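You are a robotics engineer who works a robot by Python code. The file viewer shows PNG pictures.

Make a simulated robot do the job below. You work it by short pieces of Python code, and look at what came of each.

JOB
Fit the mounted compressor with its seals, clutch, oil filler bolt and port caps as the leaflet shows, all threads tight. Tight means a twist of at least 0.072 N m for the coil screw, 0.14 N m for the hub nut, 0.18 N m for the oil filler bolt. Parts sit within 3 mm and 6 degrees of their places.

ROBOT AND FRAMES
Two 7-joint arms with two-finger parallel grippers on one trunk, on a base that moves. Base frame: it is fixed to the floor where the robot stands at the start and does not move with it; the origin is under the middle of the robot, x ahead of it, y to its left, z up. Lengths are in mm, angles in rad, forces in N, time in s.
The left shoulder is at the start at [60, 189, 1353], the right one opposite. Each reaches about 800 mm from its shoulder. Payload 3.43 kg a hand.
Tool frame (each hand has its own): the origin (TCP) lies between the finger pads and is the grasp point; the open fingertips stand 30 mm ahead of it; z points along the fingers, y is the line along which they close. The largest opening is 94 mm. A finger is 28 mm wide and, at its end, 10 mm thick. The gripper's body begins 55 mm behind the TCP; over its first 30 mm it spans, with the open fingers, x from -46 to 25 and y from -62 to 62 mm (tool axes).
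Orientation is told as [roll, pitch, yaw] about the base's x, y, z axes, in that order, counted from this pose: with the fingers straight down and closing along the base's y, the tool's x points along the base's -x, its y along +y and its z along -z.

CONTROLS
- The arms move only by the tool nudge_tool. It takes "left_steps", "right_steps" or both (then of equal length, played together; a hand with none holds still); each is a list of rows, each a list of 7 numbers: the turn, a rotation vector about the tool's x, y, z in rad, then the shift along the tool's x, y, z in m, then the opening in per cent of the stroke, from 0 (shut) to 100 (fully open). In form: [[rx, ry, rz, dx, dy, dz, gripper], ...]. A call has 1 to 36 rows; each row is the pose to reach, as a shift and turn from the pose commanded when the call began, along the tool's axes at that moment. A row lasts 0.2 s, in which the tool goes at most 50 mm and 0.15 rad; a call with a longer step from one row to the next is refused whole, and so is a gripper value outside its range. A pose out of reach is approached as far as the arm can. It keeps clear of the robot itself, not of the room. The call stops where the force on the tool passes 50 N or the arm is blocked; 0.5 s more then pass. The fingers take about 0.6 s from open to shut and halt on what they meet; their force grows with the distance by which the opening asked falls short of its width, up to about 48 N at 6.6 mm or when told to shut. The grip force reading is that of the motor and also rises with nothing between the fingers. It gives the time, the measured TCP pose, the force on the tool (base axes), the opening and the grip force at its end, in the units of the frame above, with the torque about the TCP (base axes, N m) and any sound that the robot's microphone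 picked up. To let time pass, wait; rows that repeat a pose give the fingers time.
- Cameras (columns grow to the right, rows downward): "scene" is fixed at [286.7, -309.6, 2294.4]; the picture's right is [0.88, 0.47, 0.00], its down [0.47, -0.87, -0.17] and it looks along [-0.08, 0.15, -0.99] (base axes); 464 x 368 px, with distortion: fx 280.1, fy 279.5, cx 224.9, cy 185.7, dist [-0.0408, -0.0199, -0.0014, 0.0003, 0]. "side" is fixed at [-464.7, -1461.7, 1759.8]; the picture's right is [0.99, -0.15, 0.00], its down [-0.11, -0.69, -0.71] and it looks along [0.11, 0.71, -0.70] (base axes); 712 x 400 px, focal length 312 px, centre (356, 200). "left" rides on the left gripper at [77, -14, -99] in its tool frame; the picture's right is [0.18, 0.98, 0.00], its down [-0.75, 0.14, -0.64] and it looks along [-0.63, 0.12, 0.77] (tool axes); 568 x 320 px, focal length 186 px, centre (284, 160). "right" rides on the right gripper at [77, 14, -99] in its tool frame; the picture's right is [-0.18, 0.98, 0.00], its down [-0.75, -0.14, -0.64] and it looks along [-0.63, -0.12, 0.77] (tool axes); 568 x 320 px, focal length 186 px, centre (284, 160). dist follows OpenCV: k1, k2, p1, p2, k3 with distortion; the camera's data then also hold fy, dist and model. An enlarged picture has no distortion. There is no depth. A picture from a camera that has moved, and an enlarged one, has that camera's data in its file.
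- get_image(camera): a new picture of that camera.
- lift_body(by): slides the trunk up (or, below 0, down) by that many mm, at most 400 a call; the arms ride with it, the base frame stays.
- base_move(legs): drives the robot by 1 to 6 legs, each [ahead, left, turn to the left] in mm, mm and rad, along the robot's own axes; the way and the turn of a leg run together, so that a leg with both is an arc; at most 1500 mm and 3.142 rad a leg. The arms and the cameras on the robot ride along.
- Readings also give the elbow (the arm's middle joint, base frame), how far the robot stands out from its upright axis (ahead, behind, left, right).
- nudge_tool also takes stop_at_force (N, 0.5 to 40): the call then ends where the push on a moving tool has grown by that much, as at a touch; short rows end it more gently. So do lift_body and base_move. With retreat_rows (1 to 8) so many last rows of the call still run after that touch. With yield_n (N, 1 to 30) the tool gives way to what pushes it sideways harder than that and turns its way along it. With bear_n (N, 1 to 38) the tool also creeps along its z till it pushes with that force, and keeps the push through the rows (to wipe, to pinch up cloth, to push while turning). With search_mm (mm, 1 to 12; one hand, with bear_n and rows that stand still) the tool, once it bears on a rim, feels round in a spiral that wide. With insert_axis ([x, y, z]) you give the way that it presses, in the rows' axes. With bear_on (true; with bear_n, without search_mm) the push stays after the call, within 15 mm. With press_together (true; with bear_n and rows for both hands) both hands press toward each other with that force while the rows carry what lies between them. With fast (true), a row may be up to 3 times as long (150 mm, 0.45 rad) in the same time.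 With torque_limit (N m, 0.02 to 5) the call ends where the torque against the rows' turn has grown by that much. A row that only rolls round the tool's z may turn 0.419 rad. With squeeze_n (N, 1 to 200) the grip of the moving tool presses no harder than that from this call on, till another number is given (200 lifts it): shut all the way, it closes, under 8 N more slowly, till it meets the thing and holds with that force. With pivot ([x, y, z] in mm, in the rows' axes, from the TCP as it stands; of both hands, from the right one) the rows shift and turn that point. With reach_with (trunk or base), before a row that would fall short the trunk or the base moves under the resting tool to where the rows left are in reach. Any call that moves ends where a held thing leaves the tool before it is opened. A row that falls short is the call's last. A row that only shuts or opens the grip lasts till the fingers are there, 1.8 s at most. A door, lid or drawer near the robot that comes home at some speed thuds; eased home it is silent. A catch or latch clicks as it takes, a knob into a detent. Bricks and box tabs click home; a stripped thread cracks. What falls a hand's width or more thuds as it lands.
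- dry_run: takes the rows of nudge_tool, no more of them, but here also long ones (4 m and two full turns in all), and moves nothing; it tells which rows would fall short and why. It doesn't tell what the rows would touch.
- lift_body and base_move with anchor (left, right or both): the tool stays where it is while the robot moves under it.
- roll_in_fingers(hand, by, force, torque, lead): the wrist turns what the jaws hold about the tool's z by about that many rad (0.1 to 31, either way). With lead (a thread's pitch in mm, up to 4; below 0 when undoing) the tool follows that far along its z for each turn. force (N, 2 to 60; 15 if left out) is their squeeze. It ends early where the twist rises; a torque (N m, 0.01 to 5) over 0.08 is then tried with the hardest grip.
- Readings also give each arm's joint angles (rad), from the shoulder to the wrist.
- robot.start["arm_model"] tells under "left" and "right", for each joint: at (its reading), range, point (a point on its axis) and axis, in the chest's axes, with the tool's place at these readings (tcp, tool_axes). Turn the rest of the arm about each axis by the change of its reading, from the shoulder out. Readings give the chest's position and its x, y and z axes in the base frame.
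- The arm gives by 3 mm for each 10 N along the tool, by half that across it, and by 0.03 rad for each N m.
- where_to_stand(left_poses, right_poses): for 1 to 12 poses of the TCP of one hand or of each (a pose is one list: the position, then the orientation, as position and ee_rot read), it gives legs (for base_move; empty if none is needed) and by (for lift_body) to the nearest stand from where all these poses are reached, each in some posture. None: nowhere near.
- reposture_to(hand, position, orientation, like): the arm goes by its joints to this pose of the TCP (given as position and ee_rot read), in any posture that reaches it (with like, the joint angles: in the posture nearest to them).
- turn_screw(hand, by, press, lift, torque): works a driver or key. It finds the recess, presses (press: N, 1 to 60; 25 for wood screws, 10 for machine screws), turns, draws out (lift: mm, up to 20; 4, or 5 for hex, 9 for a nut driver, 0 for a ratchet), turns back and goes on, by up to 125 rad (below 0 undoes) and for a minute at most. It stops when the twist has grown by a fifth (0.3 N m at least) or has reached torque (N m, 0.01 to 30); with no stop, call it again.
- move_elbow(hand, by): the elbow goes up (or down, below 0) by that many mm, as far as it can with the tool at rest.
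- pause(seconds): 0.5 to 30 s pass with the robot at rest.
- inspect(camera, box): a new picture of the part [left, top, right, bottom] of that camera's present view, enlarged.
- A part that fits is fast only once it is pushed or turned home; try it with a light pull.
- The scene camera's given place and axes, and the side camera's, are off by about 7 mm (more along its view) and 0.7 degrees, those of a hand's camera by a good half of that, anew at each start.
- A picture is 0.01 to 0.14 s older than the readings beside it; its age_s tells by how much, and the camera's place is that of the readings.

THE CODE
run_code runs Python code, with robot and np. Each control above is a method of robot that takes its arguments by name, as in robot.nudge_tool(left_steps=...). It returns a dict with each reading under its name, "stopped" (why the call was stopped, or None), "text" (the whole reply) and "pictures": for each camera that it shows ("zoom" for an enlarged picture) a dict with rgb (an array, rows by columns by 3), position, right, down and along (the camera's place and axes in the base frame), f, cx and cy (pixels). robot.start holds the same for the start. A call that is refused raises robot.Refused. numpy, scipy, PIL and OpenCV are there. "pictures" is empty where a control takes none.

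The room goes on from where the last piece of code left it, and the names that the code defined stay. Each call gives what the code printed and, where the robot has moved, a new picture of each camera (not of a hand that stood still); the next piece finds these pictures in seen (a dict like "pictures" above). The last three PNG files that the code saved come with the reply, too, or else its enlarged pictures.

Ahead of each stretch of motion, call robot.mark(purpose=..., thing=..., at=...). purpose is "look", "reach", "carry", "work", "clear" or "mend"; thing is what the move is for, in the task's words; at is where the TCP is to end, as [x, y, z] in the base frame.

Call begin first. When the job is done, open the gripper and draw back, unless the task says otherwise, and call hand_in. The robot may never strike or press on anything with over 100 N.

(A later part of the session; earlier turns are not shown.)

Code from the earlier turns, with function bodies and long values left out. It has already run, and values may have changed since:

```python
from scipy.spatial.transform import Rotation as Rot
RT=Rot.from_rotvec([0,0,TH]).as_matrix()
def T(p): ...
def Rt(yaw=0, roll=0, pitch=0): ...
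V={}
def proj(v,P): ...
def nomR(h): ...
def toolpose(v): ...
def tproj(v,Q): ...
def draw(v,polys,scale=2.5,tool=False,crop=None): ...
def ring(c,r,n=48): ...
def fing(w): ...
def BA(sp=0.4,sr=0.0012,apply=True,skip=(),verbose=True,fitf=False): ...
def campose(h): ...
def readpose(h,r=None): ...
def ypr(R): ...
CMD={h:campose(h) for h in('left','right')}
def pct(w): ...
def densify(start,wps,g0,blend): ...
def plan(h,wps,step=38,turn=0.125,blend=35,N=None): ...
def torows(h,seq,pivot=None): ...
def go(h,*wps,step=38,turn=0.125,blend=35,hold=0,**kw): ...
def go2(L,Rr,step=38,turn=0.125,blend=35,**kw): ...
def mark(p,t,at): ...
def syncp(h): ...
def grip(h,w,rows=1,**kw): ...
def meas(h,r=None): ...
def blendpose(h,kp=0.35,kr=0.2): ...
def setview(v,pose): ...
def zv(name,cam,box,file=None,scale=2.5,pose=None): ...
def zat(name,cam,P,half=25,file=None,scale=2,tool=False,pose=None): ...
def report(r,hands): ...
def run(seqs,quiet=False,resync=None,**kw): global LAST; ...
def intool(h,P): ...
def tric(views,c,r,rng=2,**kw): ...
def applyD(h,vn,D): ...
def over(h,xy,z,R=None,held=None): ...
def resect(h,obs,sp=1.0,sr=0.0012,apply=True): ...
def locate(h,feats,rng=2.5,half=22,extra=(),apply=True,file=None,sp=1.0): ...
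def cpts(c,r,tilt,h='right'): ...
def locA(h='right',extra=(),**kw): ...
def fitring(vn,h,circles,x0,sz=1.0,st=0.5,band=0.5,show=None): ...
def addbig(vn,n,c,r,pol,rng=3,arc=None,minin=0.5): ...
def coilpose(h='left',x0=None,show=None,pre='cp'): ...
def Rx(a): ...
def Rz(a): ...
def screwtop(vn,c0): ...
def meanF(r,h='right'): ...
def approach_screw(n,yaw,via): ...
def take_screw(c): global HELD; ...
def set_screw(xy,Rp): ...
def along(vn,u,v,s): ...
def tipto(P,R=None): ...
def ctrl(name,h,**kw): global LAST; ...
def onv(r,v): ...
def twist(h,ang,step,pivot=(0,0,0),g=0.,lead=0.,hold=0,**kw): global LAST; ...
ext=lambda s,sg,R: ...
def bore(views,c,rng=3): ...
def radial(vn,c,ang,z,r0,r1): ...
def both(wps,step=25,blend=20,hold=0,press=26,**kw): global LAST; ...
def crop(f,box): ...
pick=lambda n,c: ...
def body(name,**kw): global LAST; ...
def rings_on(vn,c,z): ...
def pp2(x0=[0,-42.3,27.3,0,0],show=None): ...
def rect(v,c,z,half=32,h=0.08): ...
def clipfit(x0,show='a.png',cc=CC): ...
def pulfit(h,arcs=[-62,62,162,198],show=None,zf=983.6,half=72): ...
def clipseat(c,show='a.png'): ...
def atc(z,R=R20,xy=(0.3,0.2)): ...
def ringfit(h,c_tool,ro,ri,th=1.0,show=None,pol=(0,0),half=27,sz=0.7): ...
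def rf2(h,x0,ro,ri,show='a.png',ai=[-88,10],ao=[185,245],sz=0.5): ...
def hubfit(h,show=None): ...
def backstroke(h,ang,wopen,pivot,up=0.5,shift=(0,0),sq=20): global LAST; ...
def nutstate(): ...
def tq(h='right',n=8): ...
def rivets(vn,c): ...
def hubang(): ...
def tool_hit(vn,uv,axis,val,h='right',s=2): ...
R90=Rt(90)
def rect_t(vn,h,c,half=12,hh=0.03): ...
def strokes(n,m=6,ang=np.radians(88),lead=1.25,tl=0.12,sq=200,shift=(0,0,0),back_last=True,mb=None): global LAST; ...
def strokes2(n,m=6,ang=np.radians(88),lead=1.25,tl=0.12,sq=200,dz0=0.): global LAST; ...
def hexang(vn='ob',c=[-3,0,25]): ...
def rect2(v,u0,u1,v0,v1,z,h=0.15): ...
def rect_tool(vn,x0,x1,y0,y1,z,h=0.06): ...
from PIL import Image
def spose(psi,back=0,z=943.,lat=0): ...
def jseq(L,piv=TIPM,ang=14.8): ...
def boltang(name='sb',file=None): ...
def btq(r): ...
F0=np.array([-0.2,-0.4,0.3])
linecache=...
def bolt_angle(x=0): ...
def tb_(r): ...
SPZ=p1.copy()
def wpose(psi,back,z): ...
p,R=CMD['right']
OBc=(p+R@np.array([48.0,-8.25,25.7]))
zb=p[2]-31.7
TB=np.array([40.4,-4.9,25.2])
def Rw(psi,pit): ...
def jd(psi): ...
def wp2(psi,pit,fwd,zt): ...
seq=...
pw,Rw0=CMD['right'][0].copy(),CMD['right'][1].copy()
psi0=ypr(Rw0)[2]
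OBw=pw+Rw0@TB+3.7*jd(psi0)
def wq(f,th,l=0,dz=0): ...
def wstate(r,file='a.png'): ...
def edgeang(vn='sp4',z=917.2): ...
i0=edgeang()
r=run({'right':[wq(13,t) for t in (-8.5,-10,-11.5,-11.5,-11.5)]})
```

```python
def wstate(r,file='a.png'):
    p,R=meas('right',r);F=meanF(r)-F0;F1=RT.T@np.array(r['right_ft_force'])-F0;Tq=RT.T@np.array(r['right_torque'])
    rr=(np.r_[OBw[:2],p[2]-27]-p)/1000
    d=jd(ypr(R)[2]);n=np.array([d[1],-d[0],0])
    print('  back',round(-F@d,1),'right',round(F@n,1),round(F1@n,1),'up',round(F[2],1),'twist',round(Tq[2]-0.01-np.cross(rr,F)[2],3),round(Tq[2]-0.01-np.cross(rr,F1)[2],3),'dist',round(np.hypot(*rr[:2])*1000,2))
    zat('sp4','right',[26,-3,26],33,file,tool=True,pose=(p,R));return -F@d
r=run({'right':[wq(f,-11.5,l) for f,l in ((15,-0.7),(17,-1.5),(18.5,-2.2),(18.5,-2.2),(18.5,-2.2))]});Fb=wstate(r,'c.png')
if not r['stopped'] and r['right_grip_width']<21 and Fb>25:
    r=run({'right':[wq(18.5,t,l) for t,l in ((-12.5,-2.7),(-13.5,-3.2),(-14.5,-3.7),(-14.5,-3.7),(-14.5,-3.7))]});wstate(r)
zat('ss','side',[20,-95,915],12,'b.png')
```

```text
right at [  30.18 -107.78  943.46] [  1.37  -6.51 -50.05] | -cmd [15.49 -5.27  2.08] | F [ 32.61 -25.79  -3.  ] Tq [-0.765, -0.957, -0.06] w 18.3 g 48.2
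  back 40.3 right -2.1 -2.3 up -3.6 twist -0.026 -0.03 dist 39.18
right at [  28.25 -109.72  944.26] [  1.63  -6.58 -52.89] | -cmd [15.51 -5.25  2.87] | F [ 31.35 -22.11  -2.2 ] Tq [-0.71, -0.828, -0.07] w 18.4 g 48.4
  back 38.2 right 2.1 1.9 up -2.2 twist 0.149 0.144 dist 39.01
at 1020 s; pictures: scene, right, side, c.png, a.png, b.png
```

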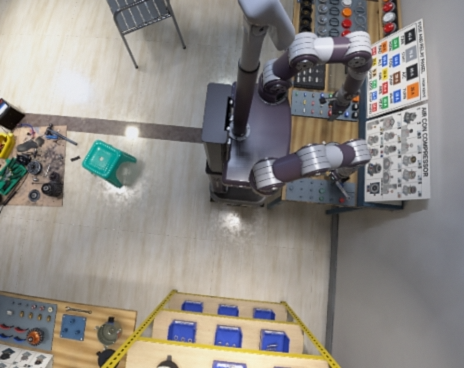

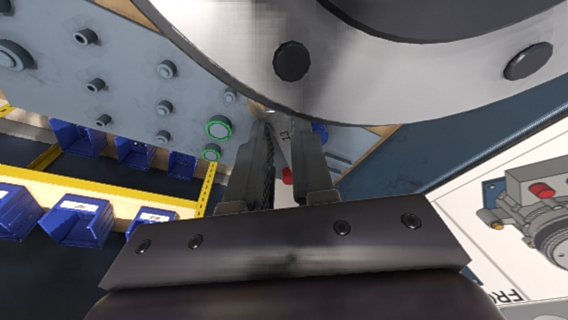

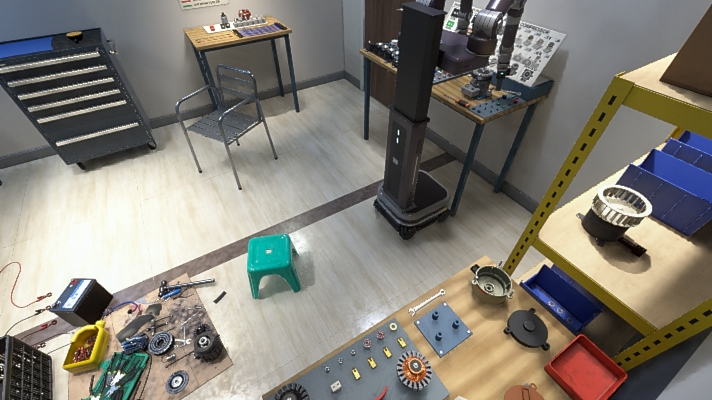

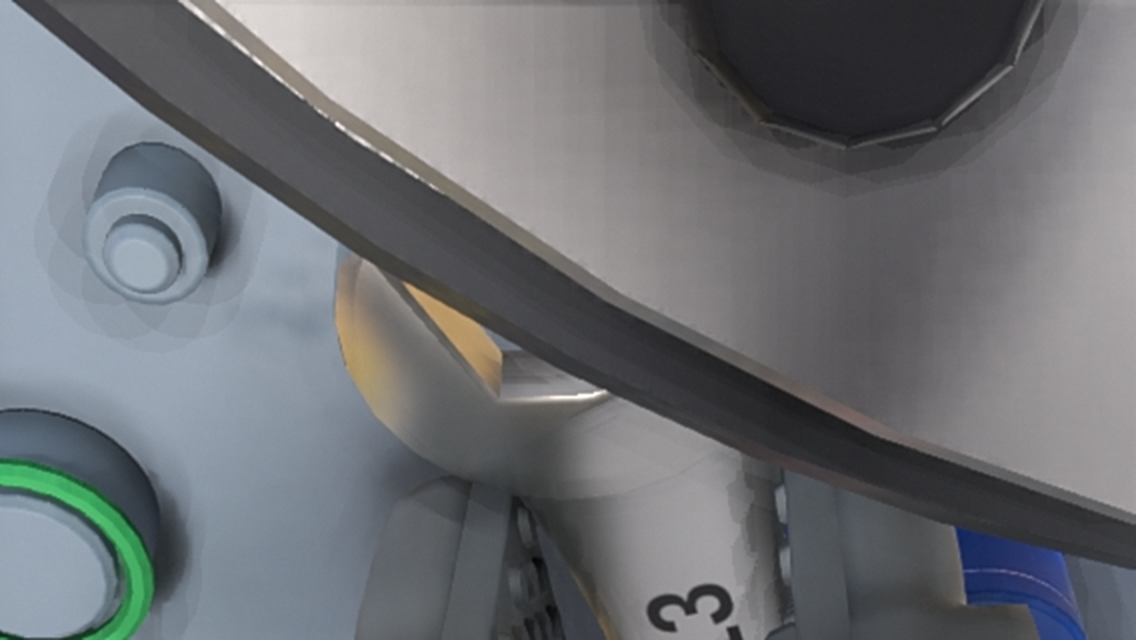

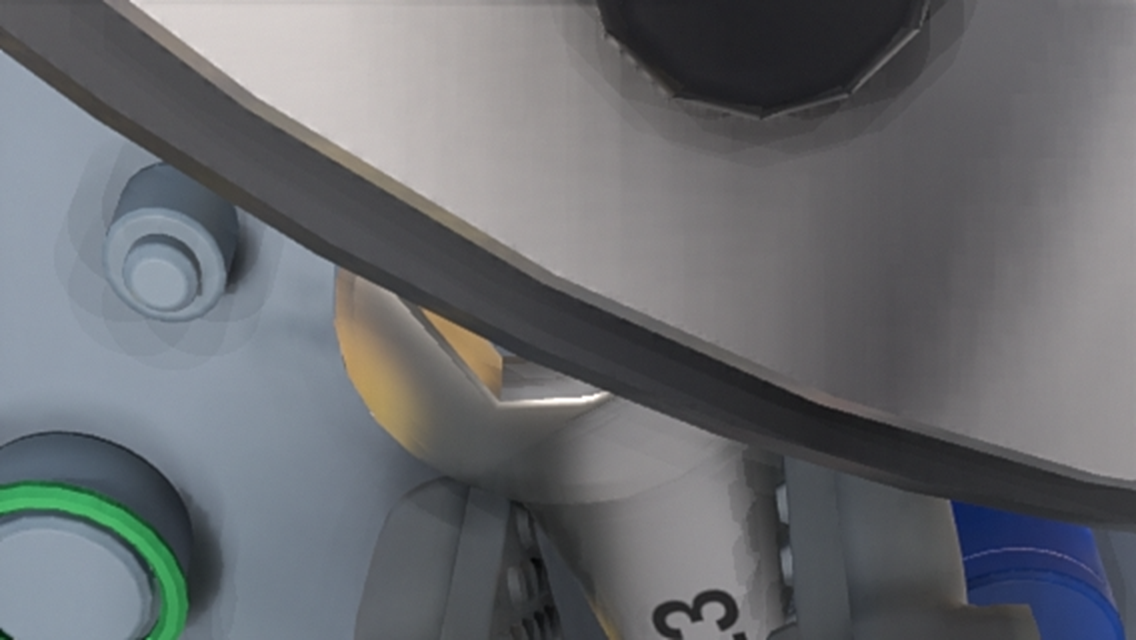

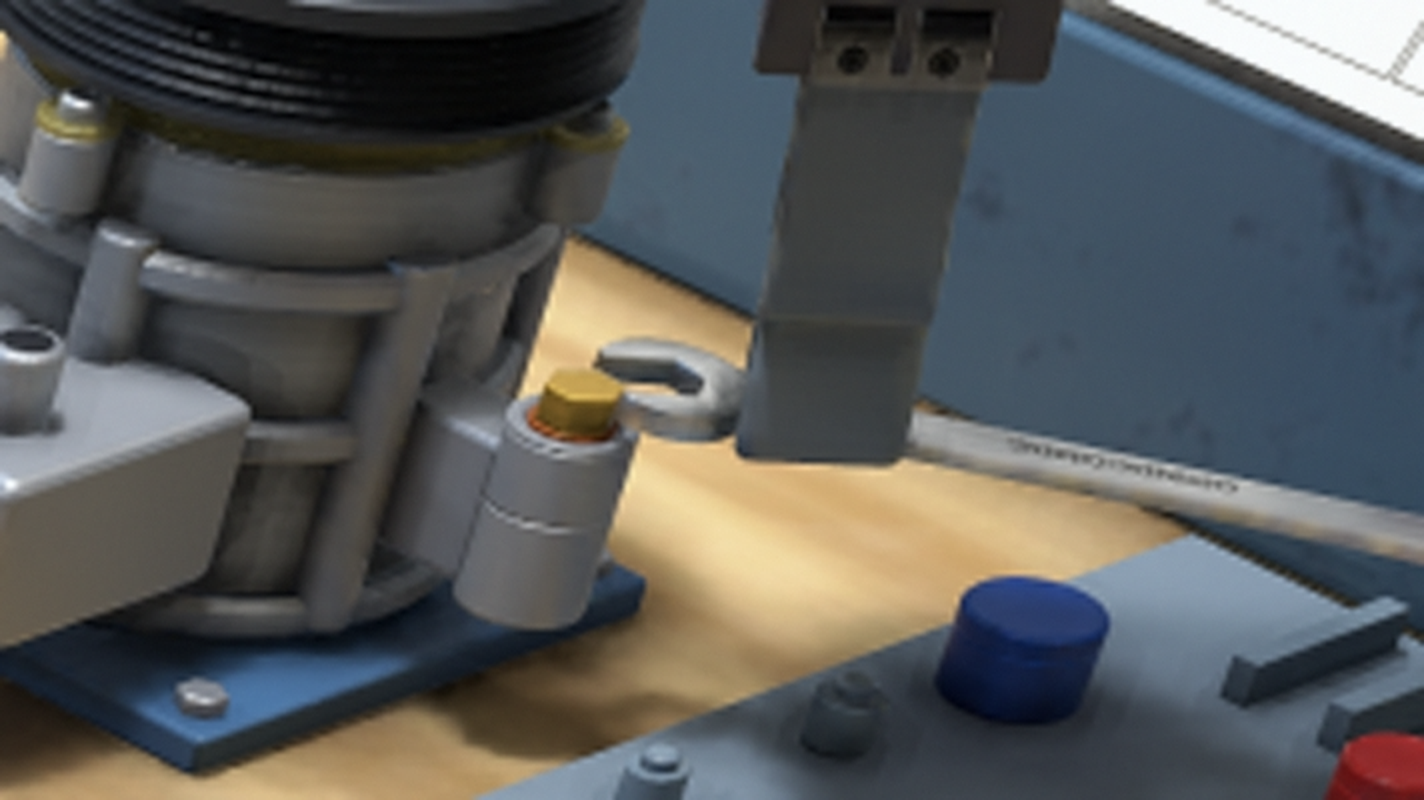

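```python
def jawtool(vn='sp4',z=24):
    Image.fromarray(rect_tool(vn,0,40,-22,18,z,0.05)).save('c.png')
r=run({'right':[wq(f,-14.5,l,dz) for f,l,dz in ((20,-4.3,-0.3),(21.3,-4.9,-0.6),(21.3,-4.9,-0.6),(21.3,-4.9,-0.6))]});Fb=wstate(r,None)
for t0 in (-14.5,-17.5):
    if r['stopped'] or r['right_grip_width']>21 or Fb<30: break
    r=run({'right':[wq(21.3,t0-d,-5.2,-0.6) for d in (1,2,3,3,3)]});Fb=wstate(r)
    R=meas('right',r)[1];print('   tool F',(meanF(r)-F0)@R,'tool Tq',(RT.T@np.array(r['right_torque']))@R)
jawtool()
zat('ss','side',[20,-95,915],12,'b.png')
```

```text
right at [  27.94 -109.87  944.33] [  1.78  -6.75 -52.92] | -cmd [18.15 -6.14  3.55] | F [ 37.59 -25.08  -0.1 ] Tq [-0.794, -0.999, -0.19] w 18.4 g 48.1
  back 44.5 right 2.4 3.4 up -0.2 twist 0.081 0.119 dist 38.87
right at [  26.42 -110.29  944.97] [  1.55  -6.93 -55.94] | -cmd [17.92 -5.83  4.18] | F [ 37.74 -29.6    0.3 ] Tq [-0.824, -1.019, -0.11] w 18.1 g 47.8
  back 47.1 right 2.4 2.4 up 0.4 twist 0.134 0.135 dist 38.09
   tool F [-44.47  14.76   5.36] tool Tq [-0.37 -1.26  0.12]
right at [  25.57 -111.09  945.92] [  1.68  -7.83 -57.64] | -cmd [18.2  -6.21  5.14] | F [ 7.65 -9.11  1.3 ] Tq [-0.17, -0.069, 0.09] w 18.1 g 47.9
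NOTE stopped in row 4 (right hand): the force on the tool passed its limit at 51 N (the readings are from after the stop); the commanded pose is now the measured one ['stops so far: 1, the hardest at 51 N', 'stopped in row 4 (right hand): the force on the tool passed its limit at 51 N (the readings are from after the stop); the commanded pose is now the measured one']
Traceback (most recent call last):
  File "code244", line 6, in <module>
    r=run({'right':[wq(21.3,t0-d,-5.2,-0.6) for d in (1,2,3,3,3)]});Fb=wstate(r)
                                                                       ~~~~~~^^^
  File "code243", line 2, in wstate
    p,R=meas('right',r);F=meanF(r)-F0;F1=RT.T@np.array(r['right_ft_force'])-F0;Tq=RT.T@np.array(r['right_torque'])
                          ~~~~~^^^
  File "code52", line 2, in meanF
    def meanF(r,h='right'): return RT.T@np.array(r[h+'_mean force'])
                                                 ~^^^^^^^^^^^^^^^^^
KeyError: 'right_mean force'
at 1023 s; hardest force stop 51 N; pictures: scene, right, left, side, a.png
```

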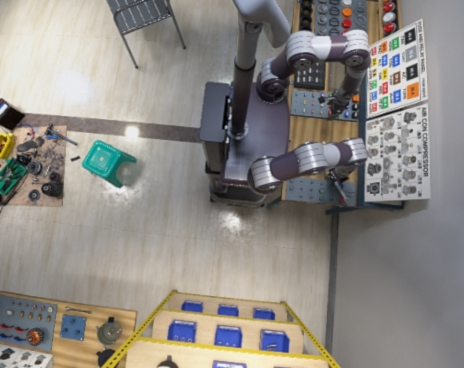

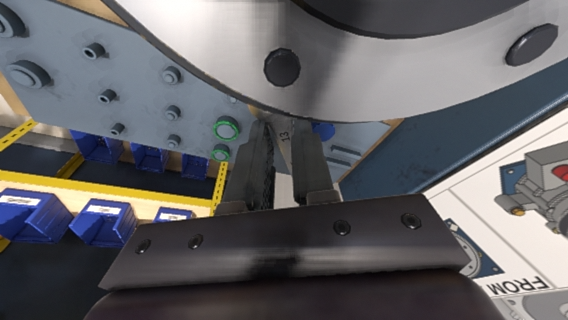

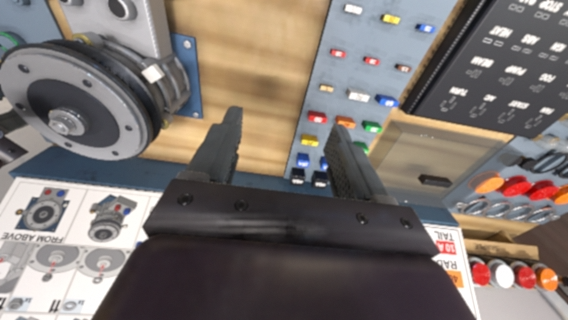

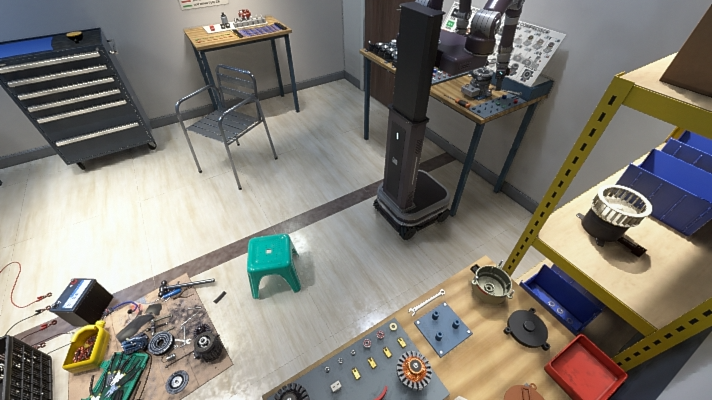

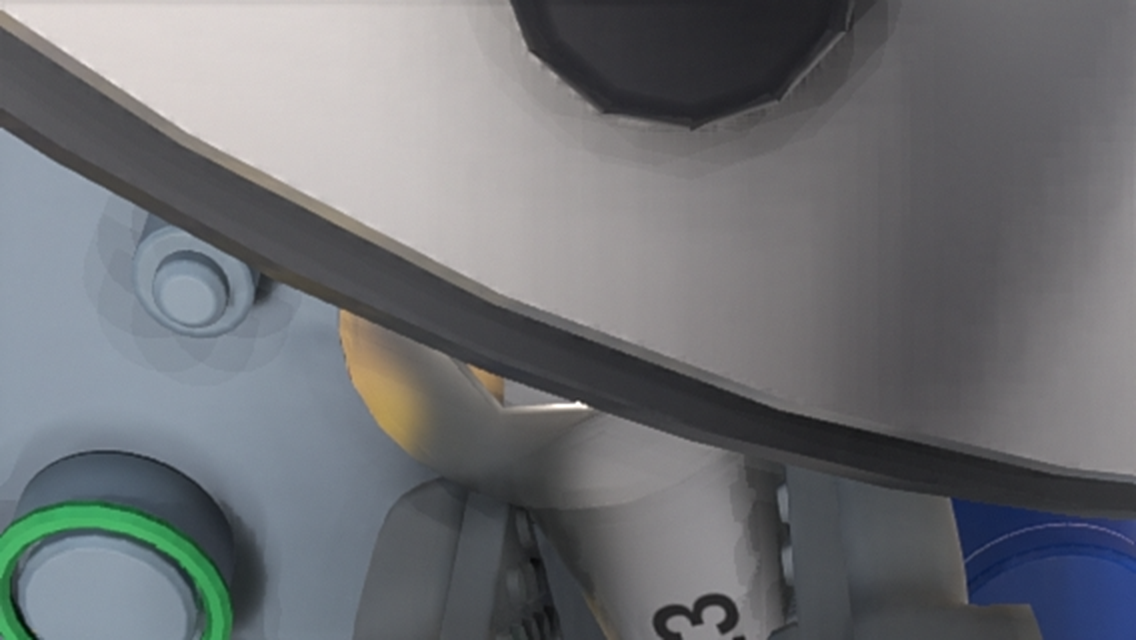

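```python
p,R=CMD['right'];psi=ypr(R)[2]
R2=Rw(-36,-3);p2=np.r_[OBw[:2],916.5]-(3.7+9)*jd(-36)-R2@TB
print(p,p2)
mark('clear','oil filler bolt',p2)
r=go('right',(p-8*jd(psi)+[0,0,0.5],R,0),(p2,R2,0),step=14,turn=0.09,blend=5)
zat('sp4','right',[OBw[0],OBw[1],917.2],27,'a.png')
Image.fromarray(rect('sp4',OBw,917.2,14,0.035)).save('b.png')
zat('ss','side',[80,-130,905],22,'c.png')
```

```text
[  25.57 -111.09  945.92] [  46.14 -106.48  943.78]
right at [  43.41 -103.72  943.82] [  0.01  -2.5  -36.12] | -cmd [-2.72  2.76  0.04] | F [ 0.12  0.28 -1.5 ] Tq [0.005, 0.063, 0.03] w 17.8 g 47.9
NOTE None ['stops so far: 1, the hardest at 51 N']
at 1025 s; pictures: scene, right, side, a.png, b.png, c.png
```

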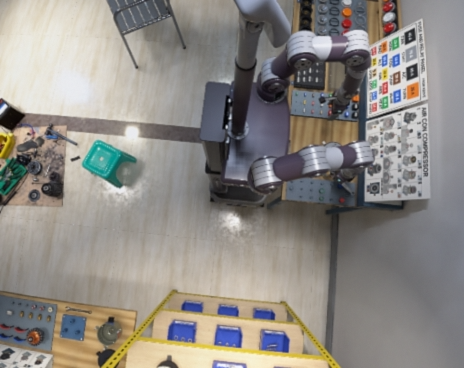

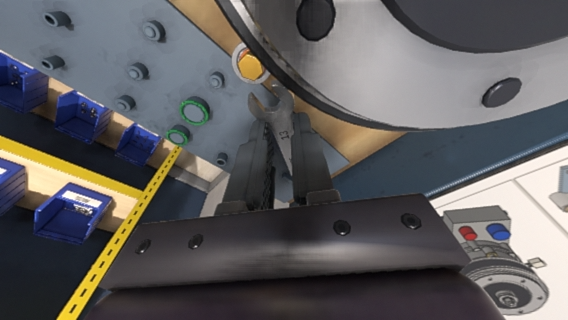

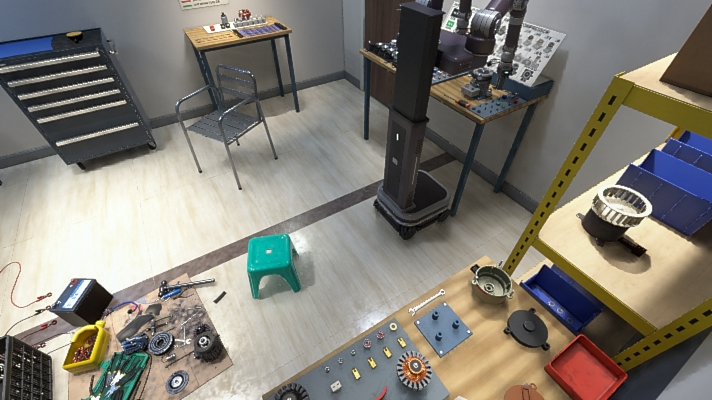

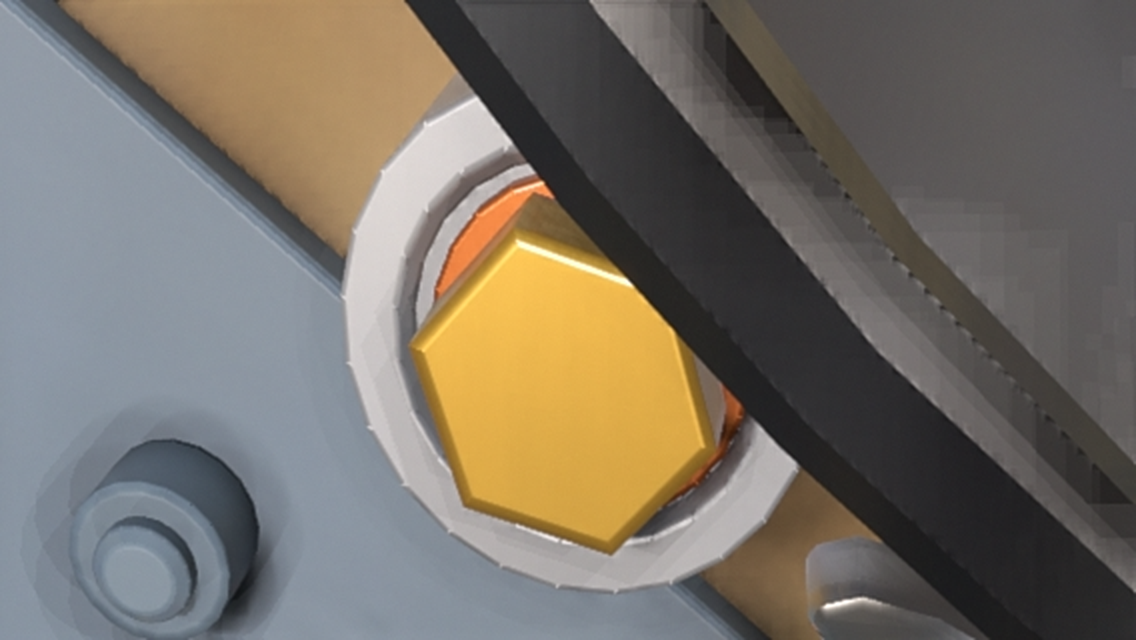

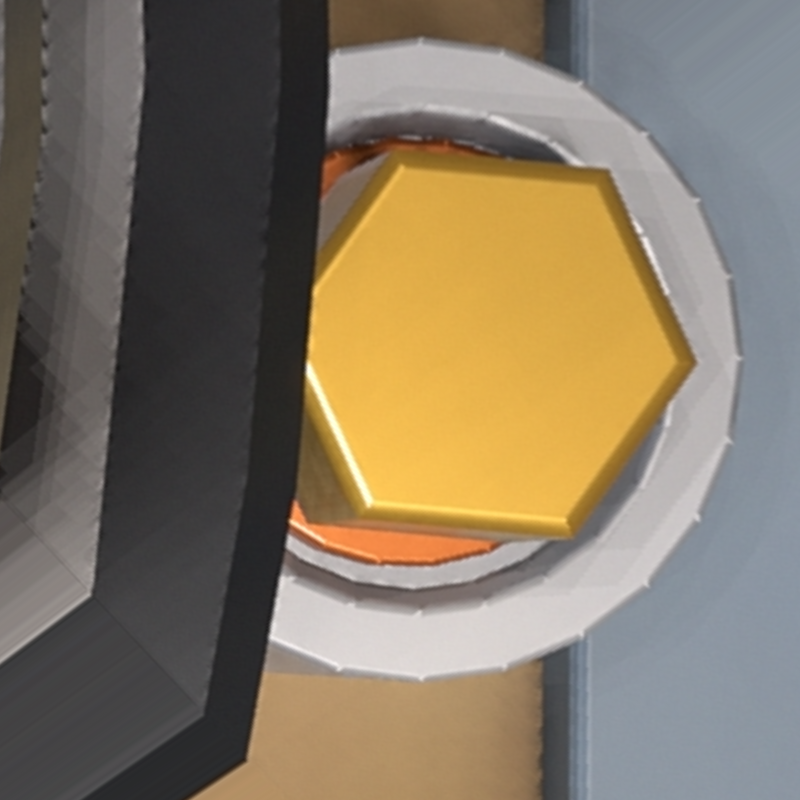

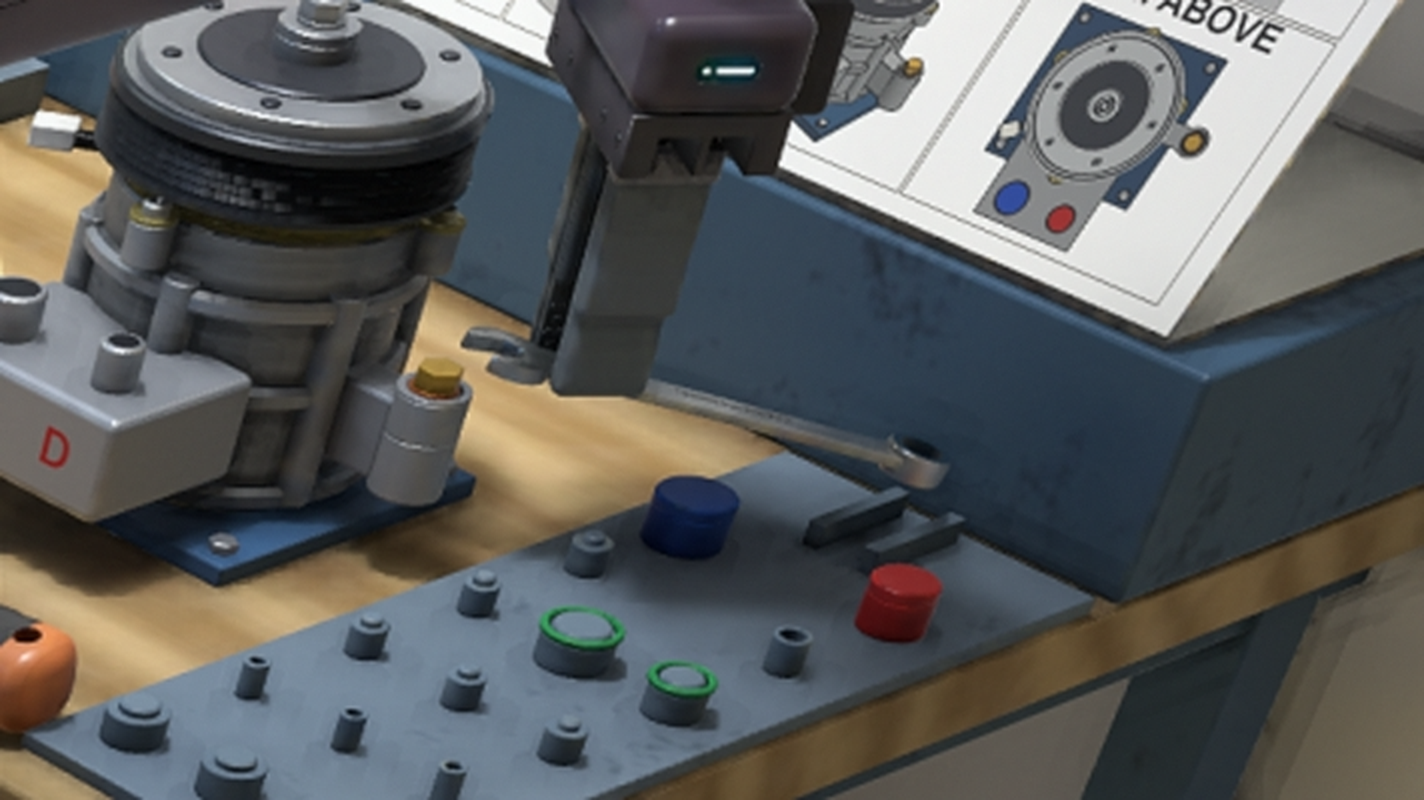

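```python
CMD['right']=meas('right')
p,R=CMD['right']
WP=[(p+[0,-14,30],Rt(-33),0),(np.array([5,-165,1005.]),Rt(-18),0),(np.array([-82,-206,1012.]),Rt(38),0),(np.array([-140,-150,1008.]),Rt(86),0),(np.array([-143,-56,975.]),Rt(90),0),(np.array([-143,-51,935.]),Rt(90),0)]
mark('carry','spanner back to its place',SPZ)
r=go('right',*WP,blend=22)
zat('sp4','right',[25,-3,26],60,'a.png',tool=True)
zat('ss','side',[-141,0,900],25,'c.png')
zat('sl','left',[-141,60,880],45,'b.png')
```

```text
right at [-143.08  -51.09  934.37] [-0.13 -0.12 89.94] | -cmd [-0.08 -0.09 -0.63] | F [-0.71 -0.13 -1.6 ] Tq [0.005, -0.013, 0.02] w 17.8 g 47.0
NOTE None ['stops so far: 1, the hardest at 51 N']
at 1030 s; pictures: scene, right, side, a.png, c.png, b.png
```

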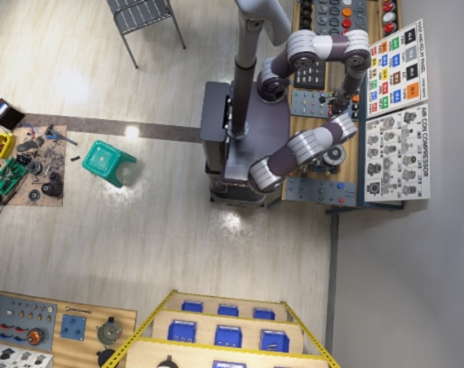

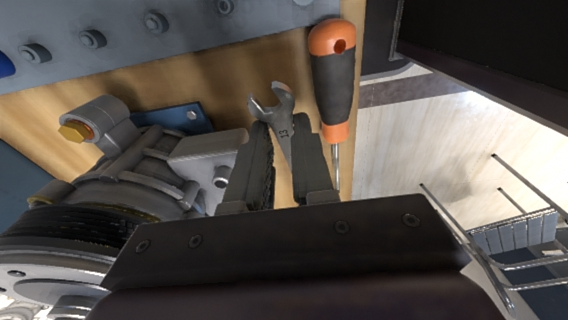

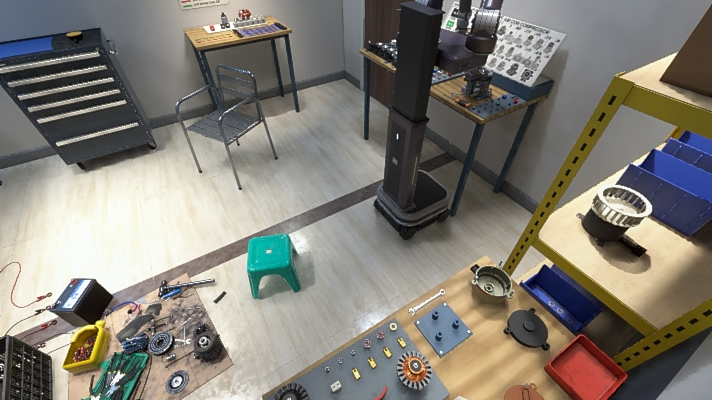

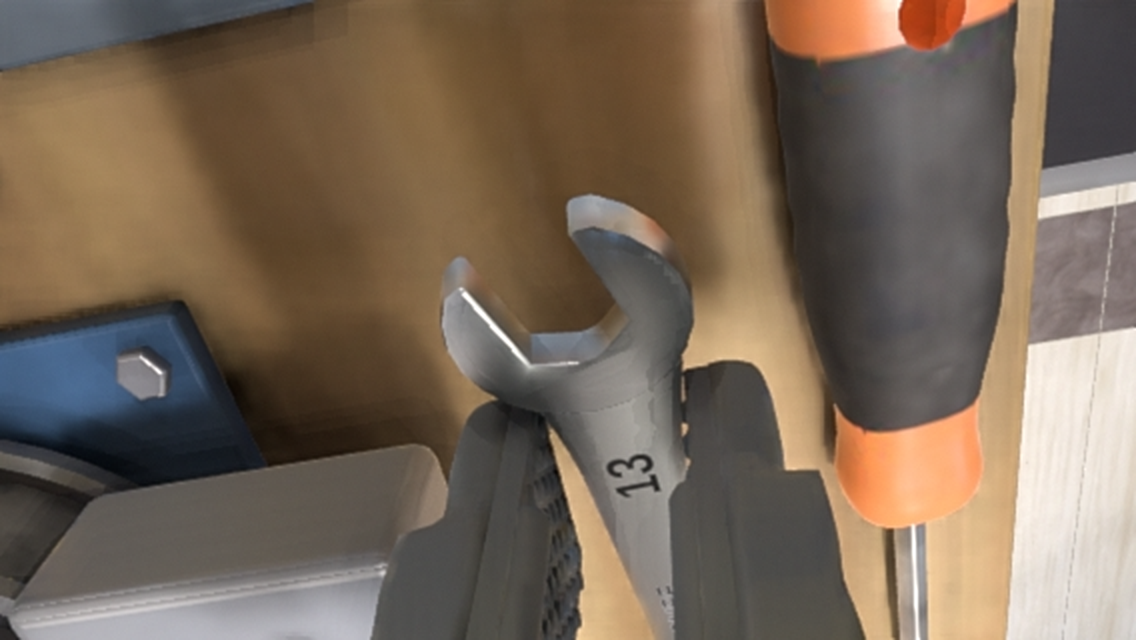

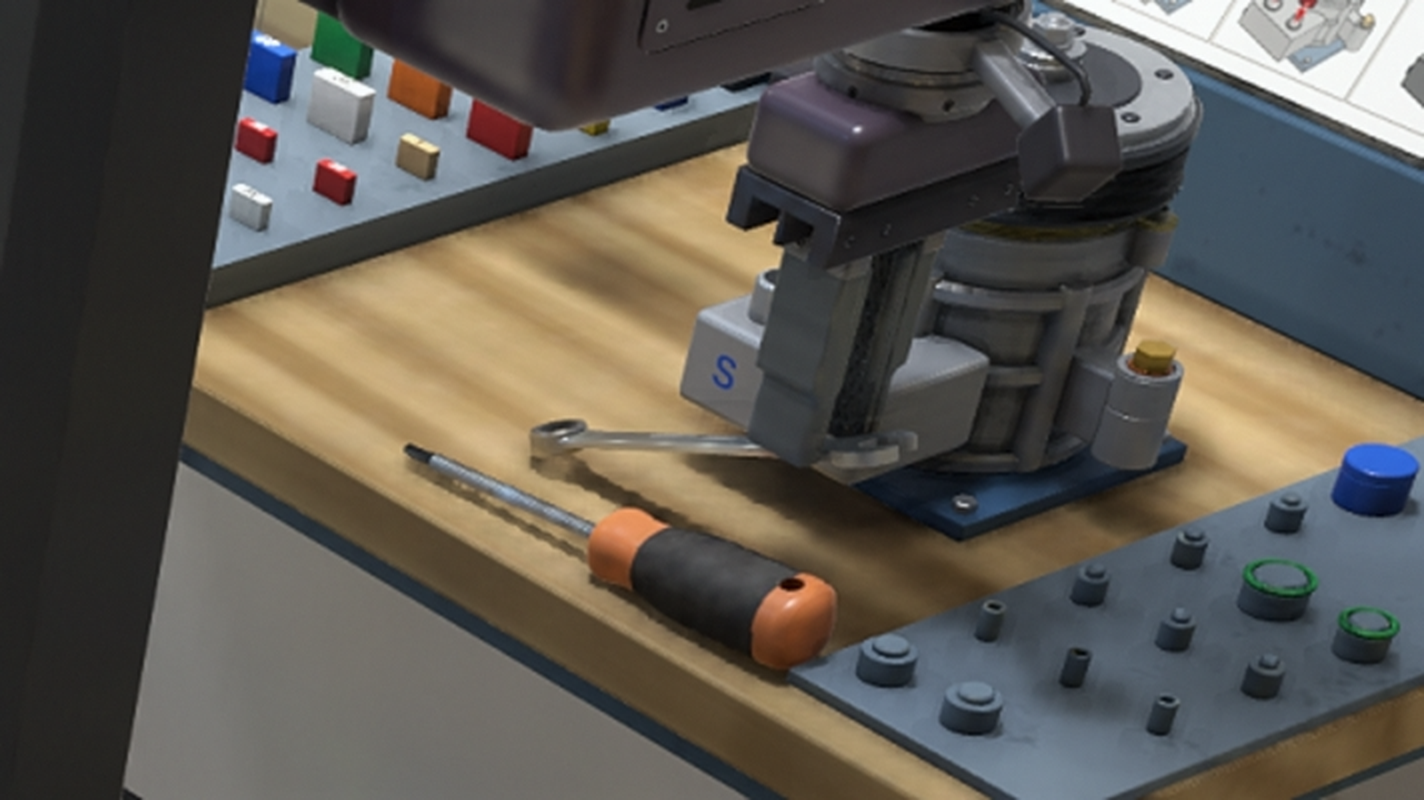

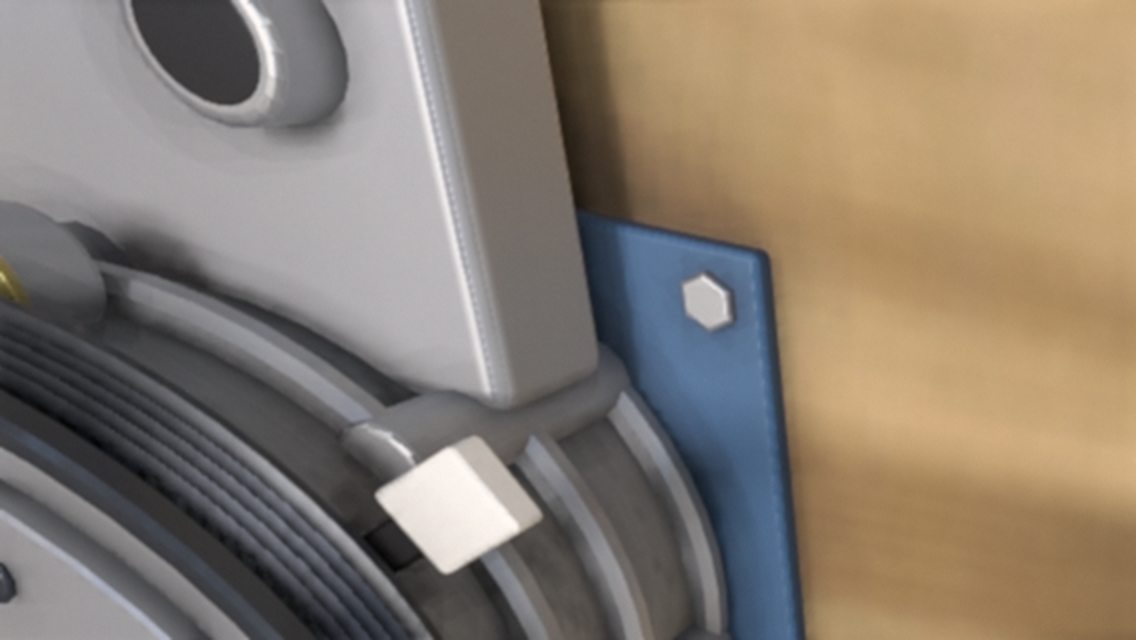

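```python
pe=np.array([-142.3,-51,880.8])
r=run({'right':[(pe+[0,0,d],R90,0) for d in [49,44,39,34,29,24,19,14,9,5.5,3,1.8,0.9,0,-0.9,-1.8,-2.7]]},stop_at_force=4)
zat('ss','side',[-141,0,880],25,'c.png')
zat('sp4','right',[25,-3,26],60,'a.png',tool=True)
```

```text
right at [-141.88  -51.1   879.61] [-0.09 -0.12 89.93] | -cmd [ 0.42 -0.1   1.51] | F [ 0.04  0.09 -1.1 ] Tq [-0.018, 0.008, 0.01] w 18.2 g 48.1
NOTE stopped in row 17 (right hand): the force on the tool changed by as much as was asked; the commanded pose now lies on the row's line, as far along as the tool got ['stops so far: 1, the hardest at 51 N', "stopped in row 17 (right hand): the force on the tool changed by as much as was asked; the commanded pose now lies on the row's line, as far along as the tool got"]
at 1034 s; pictures: scene, right, side, c.png, a.png
```

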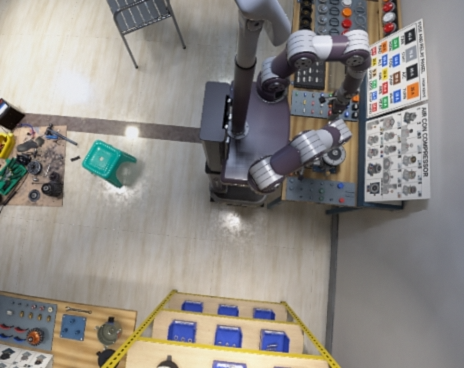

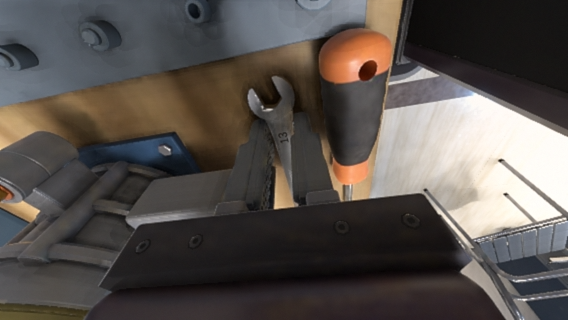

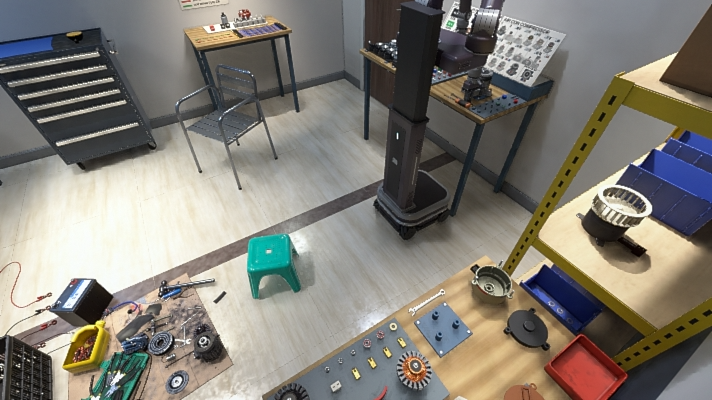

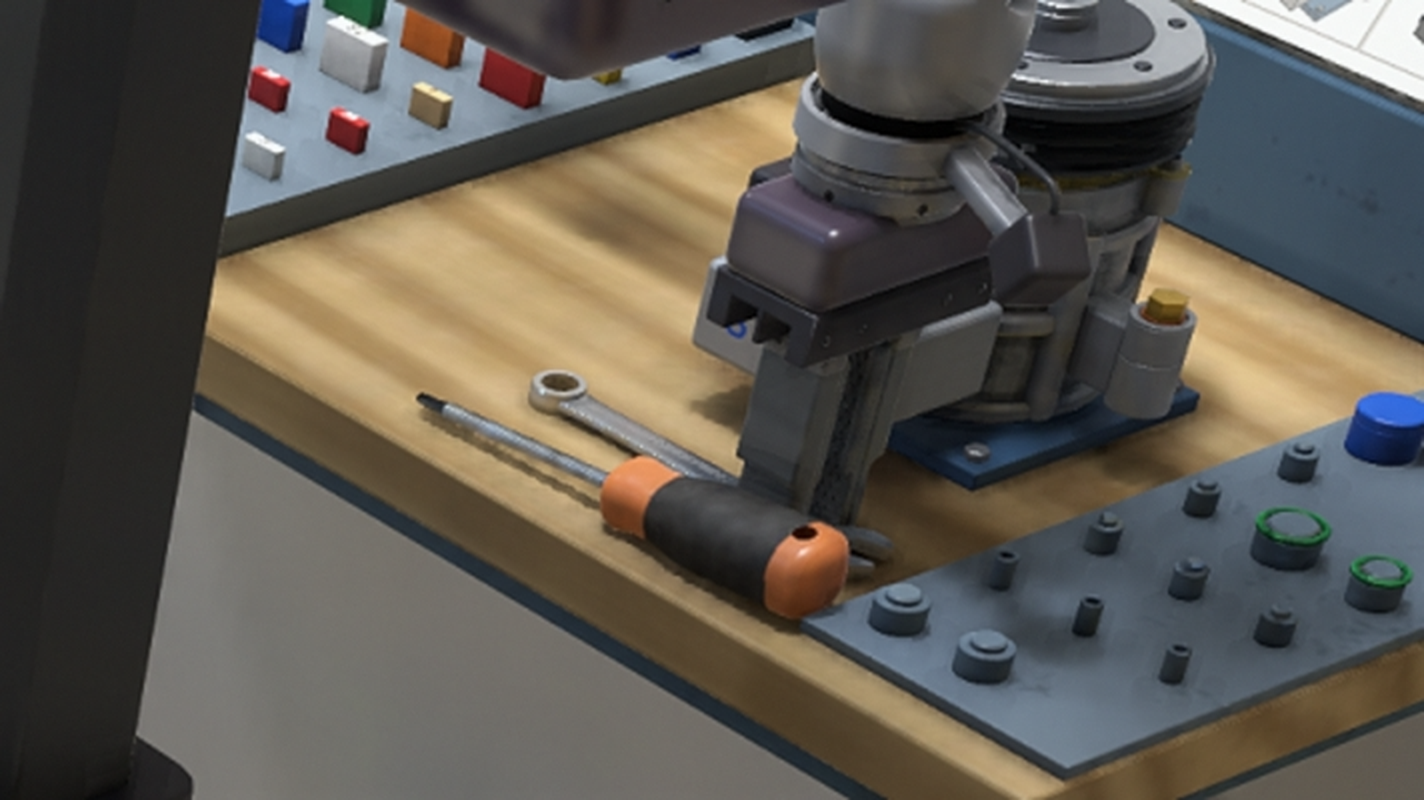

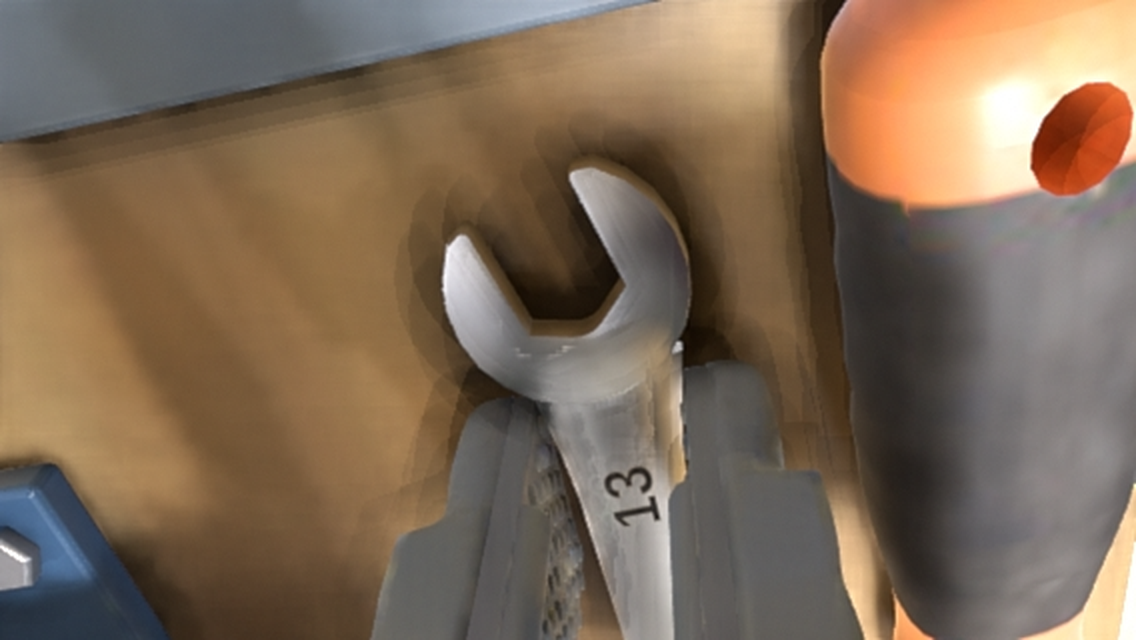

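```python
p0,R0=CMD['right'][0].copy(),CMD['right'][1].copy()
mark('clear','spanner',p0+[0,0,60])
r=run({'right':[(p0+[0,0,0.3],R0,pct(26))]*2})
ks=[k for k in linecache.cache.keys() if k.startswith('code')]
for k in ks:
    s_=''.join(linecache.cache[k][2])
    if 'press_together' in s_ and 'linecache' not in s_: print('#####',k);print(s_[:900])
zat('ring','right',[-141,72,858],27) if False else None
for vn in ['L26','R33','L25','R32']:
    try: print(vn,proj(vn,[-140.4,72.3,858]),V[vn]['f']/np.linalg.norm(T(V[vn]['position'])-[-140,72,858]))
    except Exception as e: print(e)
Image.fromarray(np.hstack([rect('L26',[-140.4,72.3],858,14,0.04),rect('R33',[-140.4,72.3],858,14,0.04)])).save('b.png')
```

```text
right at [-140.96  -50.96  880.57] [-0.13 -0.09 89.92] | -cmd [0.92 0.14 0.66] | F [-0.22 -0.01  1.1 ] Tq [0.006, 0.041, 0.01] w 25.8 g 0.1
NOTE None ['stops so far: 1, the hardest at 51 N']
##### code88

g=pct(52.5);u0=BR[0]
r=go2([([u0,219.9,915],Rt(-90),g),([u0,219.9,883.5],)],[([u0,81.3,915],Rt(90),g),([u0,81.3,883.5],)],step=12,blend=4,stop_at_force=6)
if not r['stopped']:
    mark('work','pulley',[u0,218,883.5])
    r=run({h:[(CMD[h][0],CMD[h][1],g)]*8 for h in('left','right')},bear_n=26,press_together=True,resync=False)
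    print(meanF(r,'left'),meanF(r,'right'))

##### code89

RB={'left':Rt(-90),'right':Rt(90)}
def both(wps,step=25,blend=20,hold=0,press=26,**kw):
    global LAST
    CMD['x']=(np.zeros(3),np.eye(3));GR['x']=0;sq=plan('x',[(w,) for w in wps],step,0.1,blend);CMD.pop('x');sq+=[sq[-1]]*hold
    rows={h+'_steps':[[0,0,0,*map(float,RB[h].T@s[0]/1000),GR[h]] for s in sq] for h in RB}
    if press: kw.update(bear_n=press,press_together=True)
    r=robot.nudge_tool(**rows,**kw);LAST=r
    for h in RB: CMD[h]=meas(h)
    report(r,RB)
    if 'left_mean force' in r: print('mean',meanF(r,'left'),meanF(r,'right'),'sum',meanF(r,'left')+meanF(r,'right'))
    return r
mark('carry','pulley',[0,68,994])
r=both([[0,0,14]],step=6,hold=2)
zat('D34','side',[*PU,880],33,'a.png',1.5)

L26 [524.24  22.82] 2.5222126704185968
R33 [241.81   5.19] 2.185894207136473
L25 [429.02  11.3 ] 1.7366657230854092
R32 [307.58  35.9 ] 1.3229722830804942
at 1035 s; pictures: scene, right, side, b.png
```

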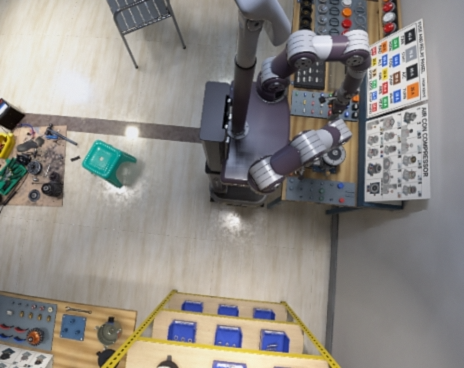

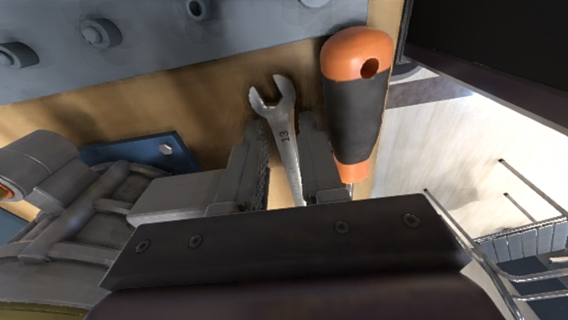

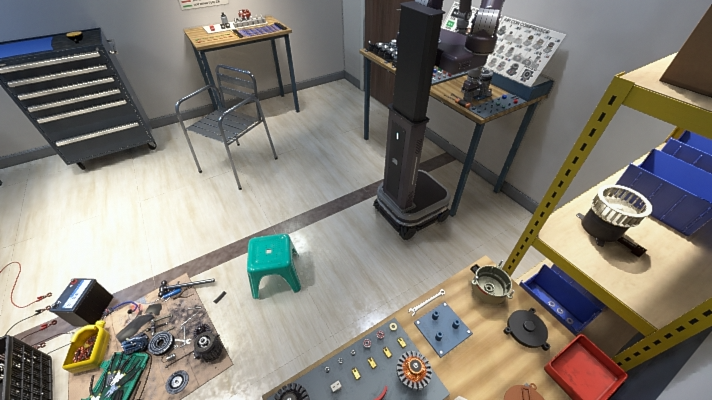

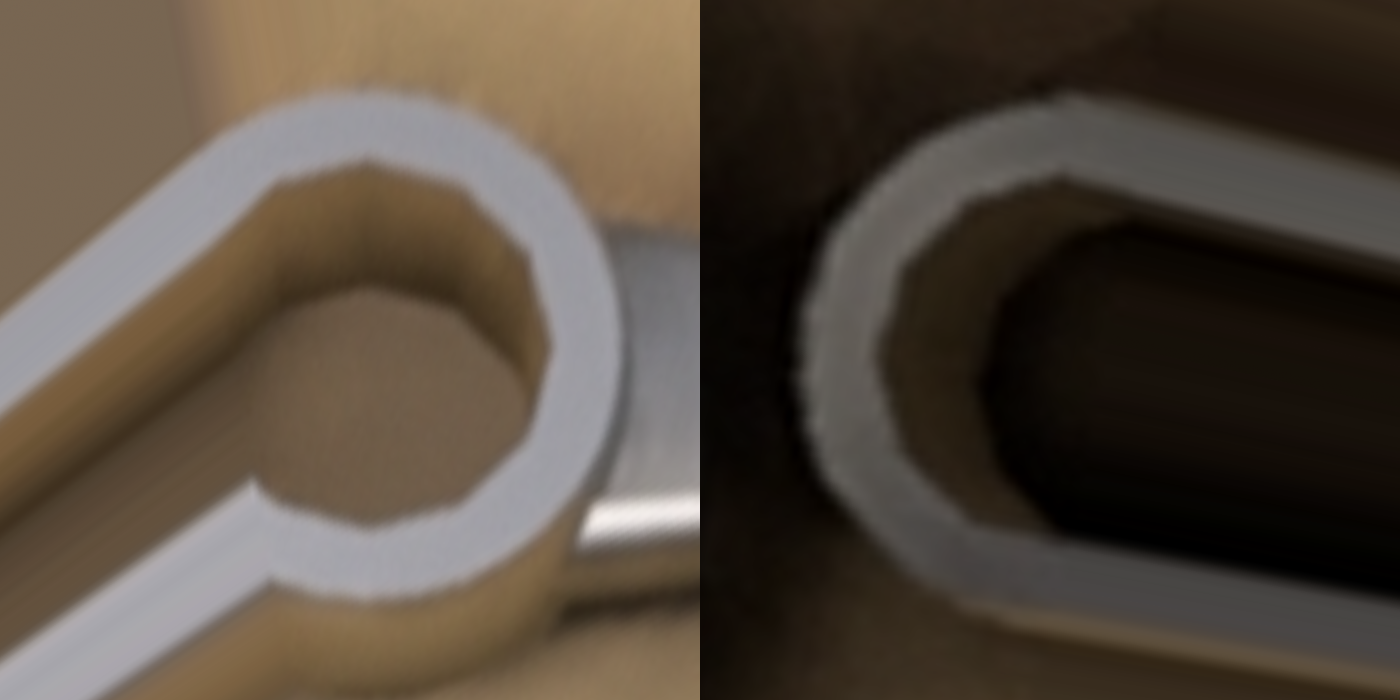

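```python
p0=CMD['right'][0].copy()
pt=np.array([-0.8+7.5+10+3,-81.5,943.0])
mark('mend','oil filler bolt',pt)
r=go('right',(p0+[0,-3,52],R90,pct(26)),([-122,-95,962],R90,pct(10)),([-35,-112,964],R90,0),(pt+[0,-14,14],R90,0),(pt+[0,-3,4],R90,0),step=32,blend=16,squeeze_n=20)
zat('ob','right',[-0.8,-83,915],27,'a.png')
Image.fromarray(rect('ob',[-0.8,-83],917.2,14,0.04)).save('b.png')
```

```text
right at [ 18.11 -84.32 947.09] [ 0.3   0.11 89.97] | -cmd [-1.59  0.18  0.09] | F [-0.55 -0.53  0.  ] Tq [-0.043, -0.025, 0.01] w 0.0 g 29.0
NOTE None ['stops so far: 1, the hardest at 51 N']
at 1037 s; pictures: scene, right, side, a.png, b.png
```

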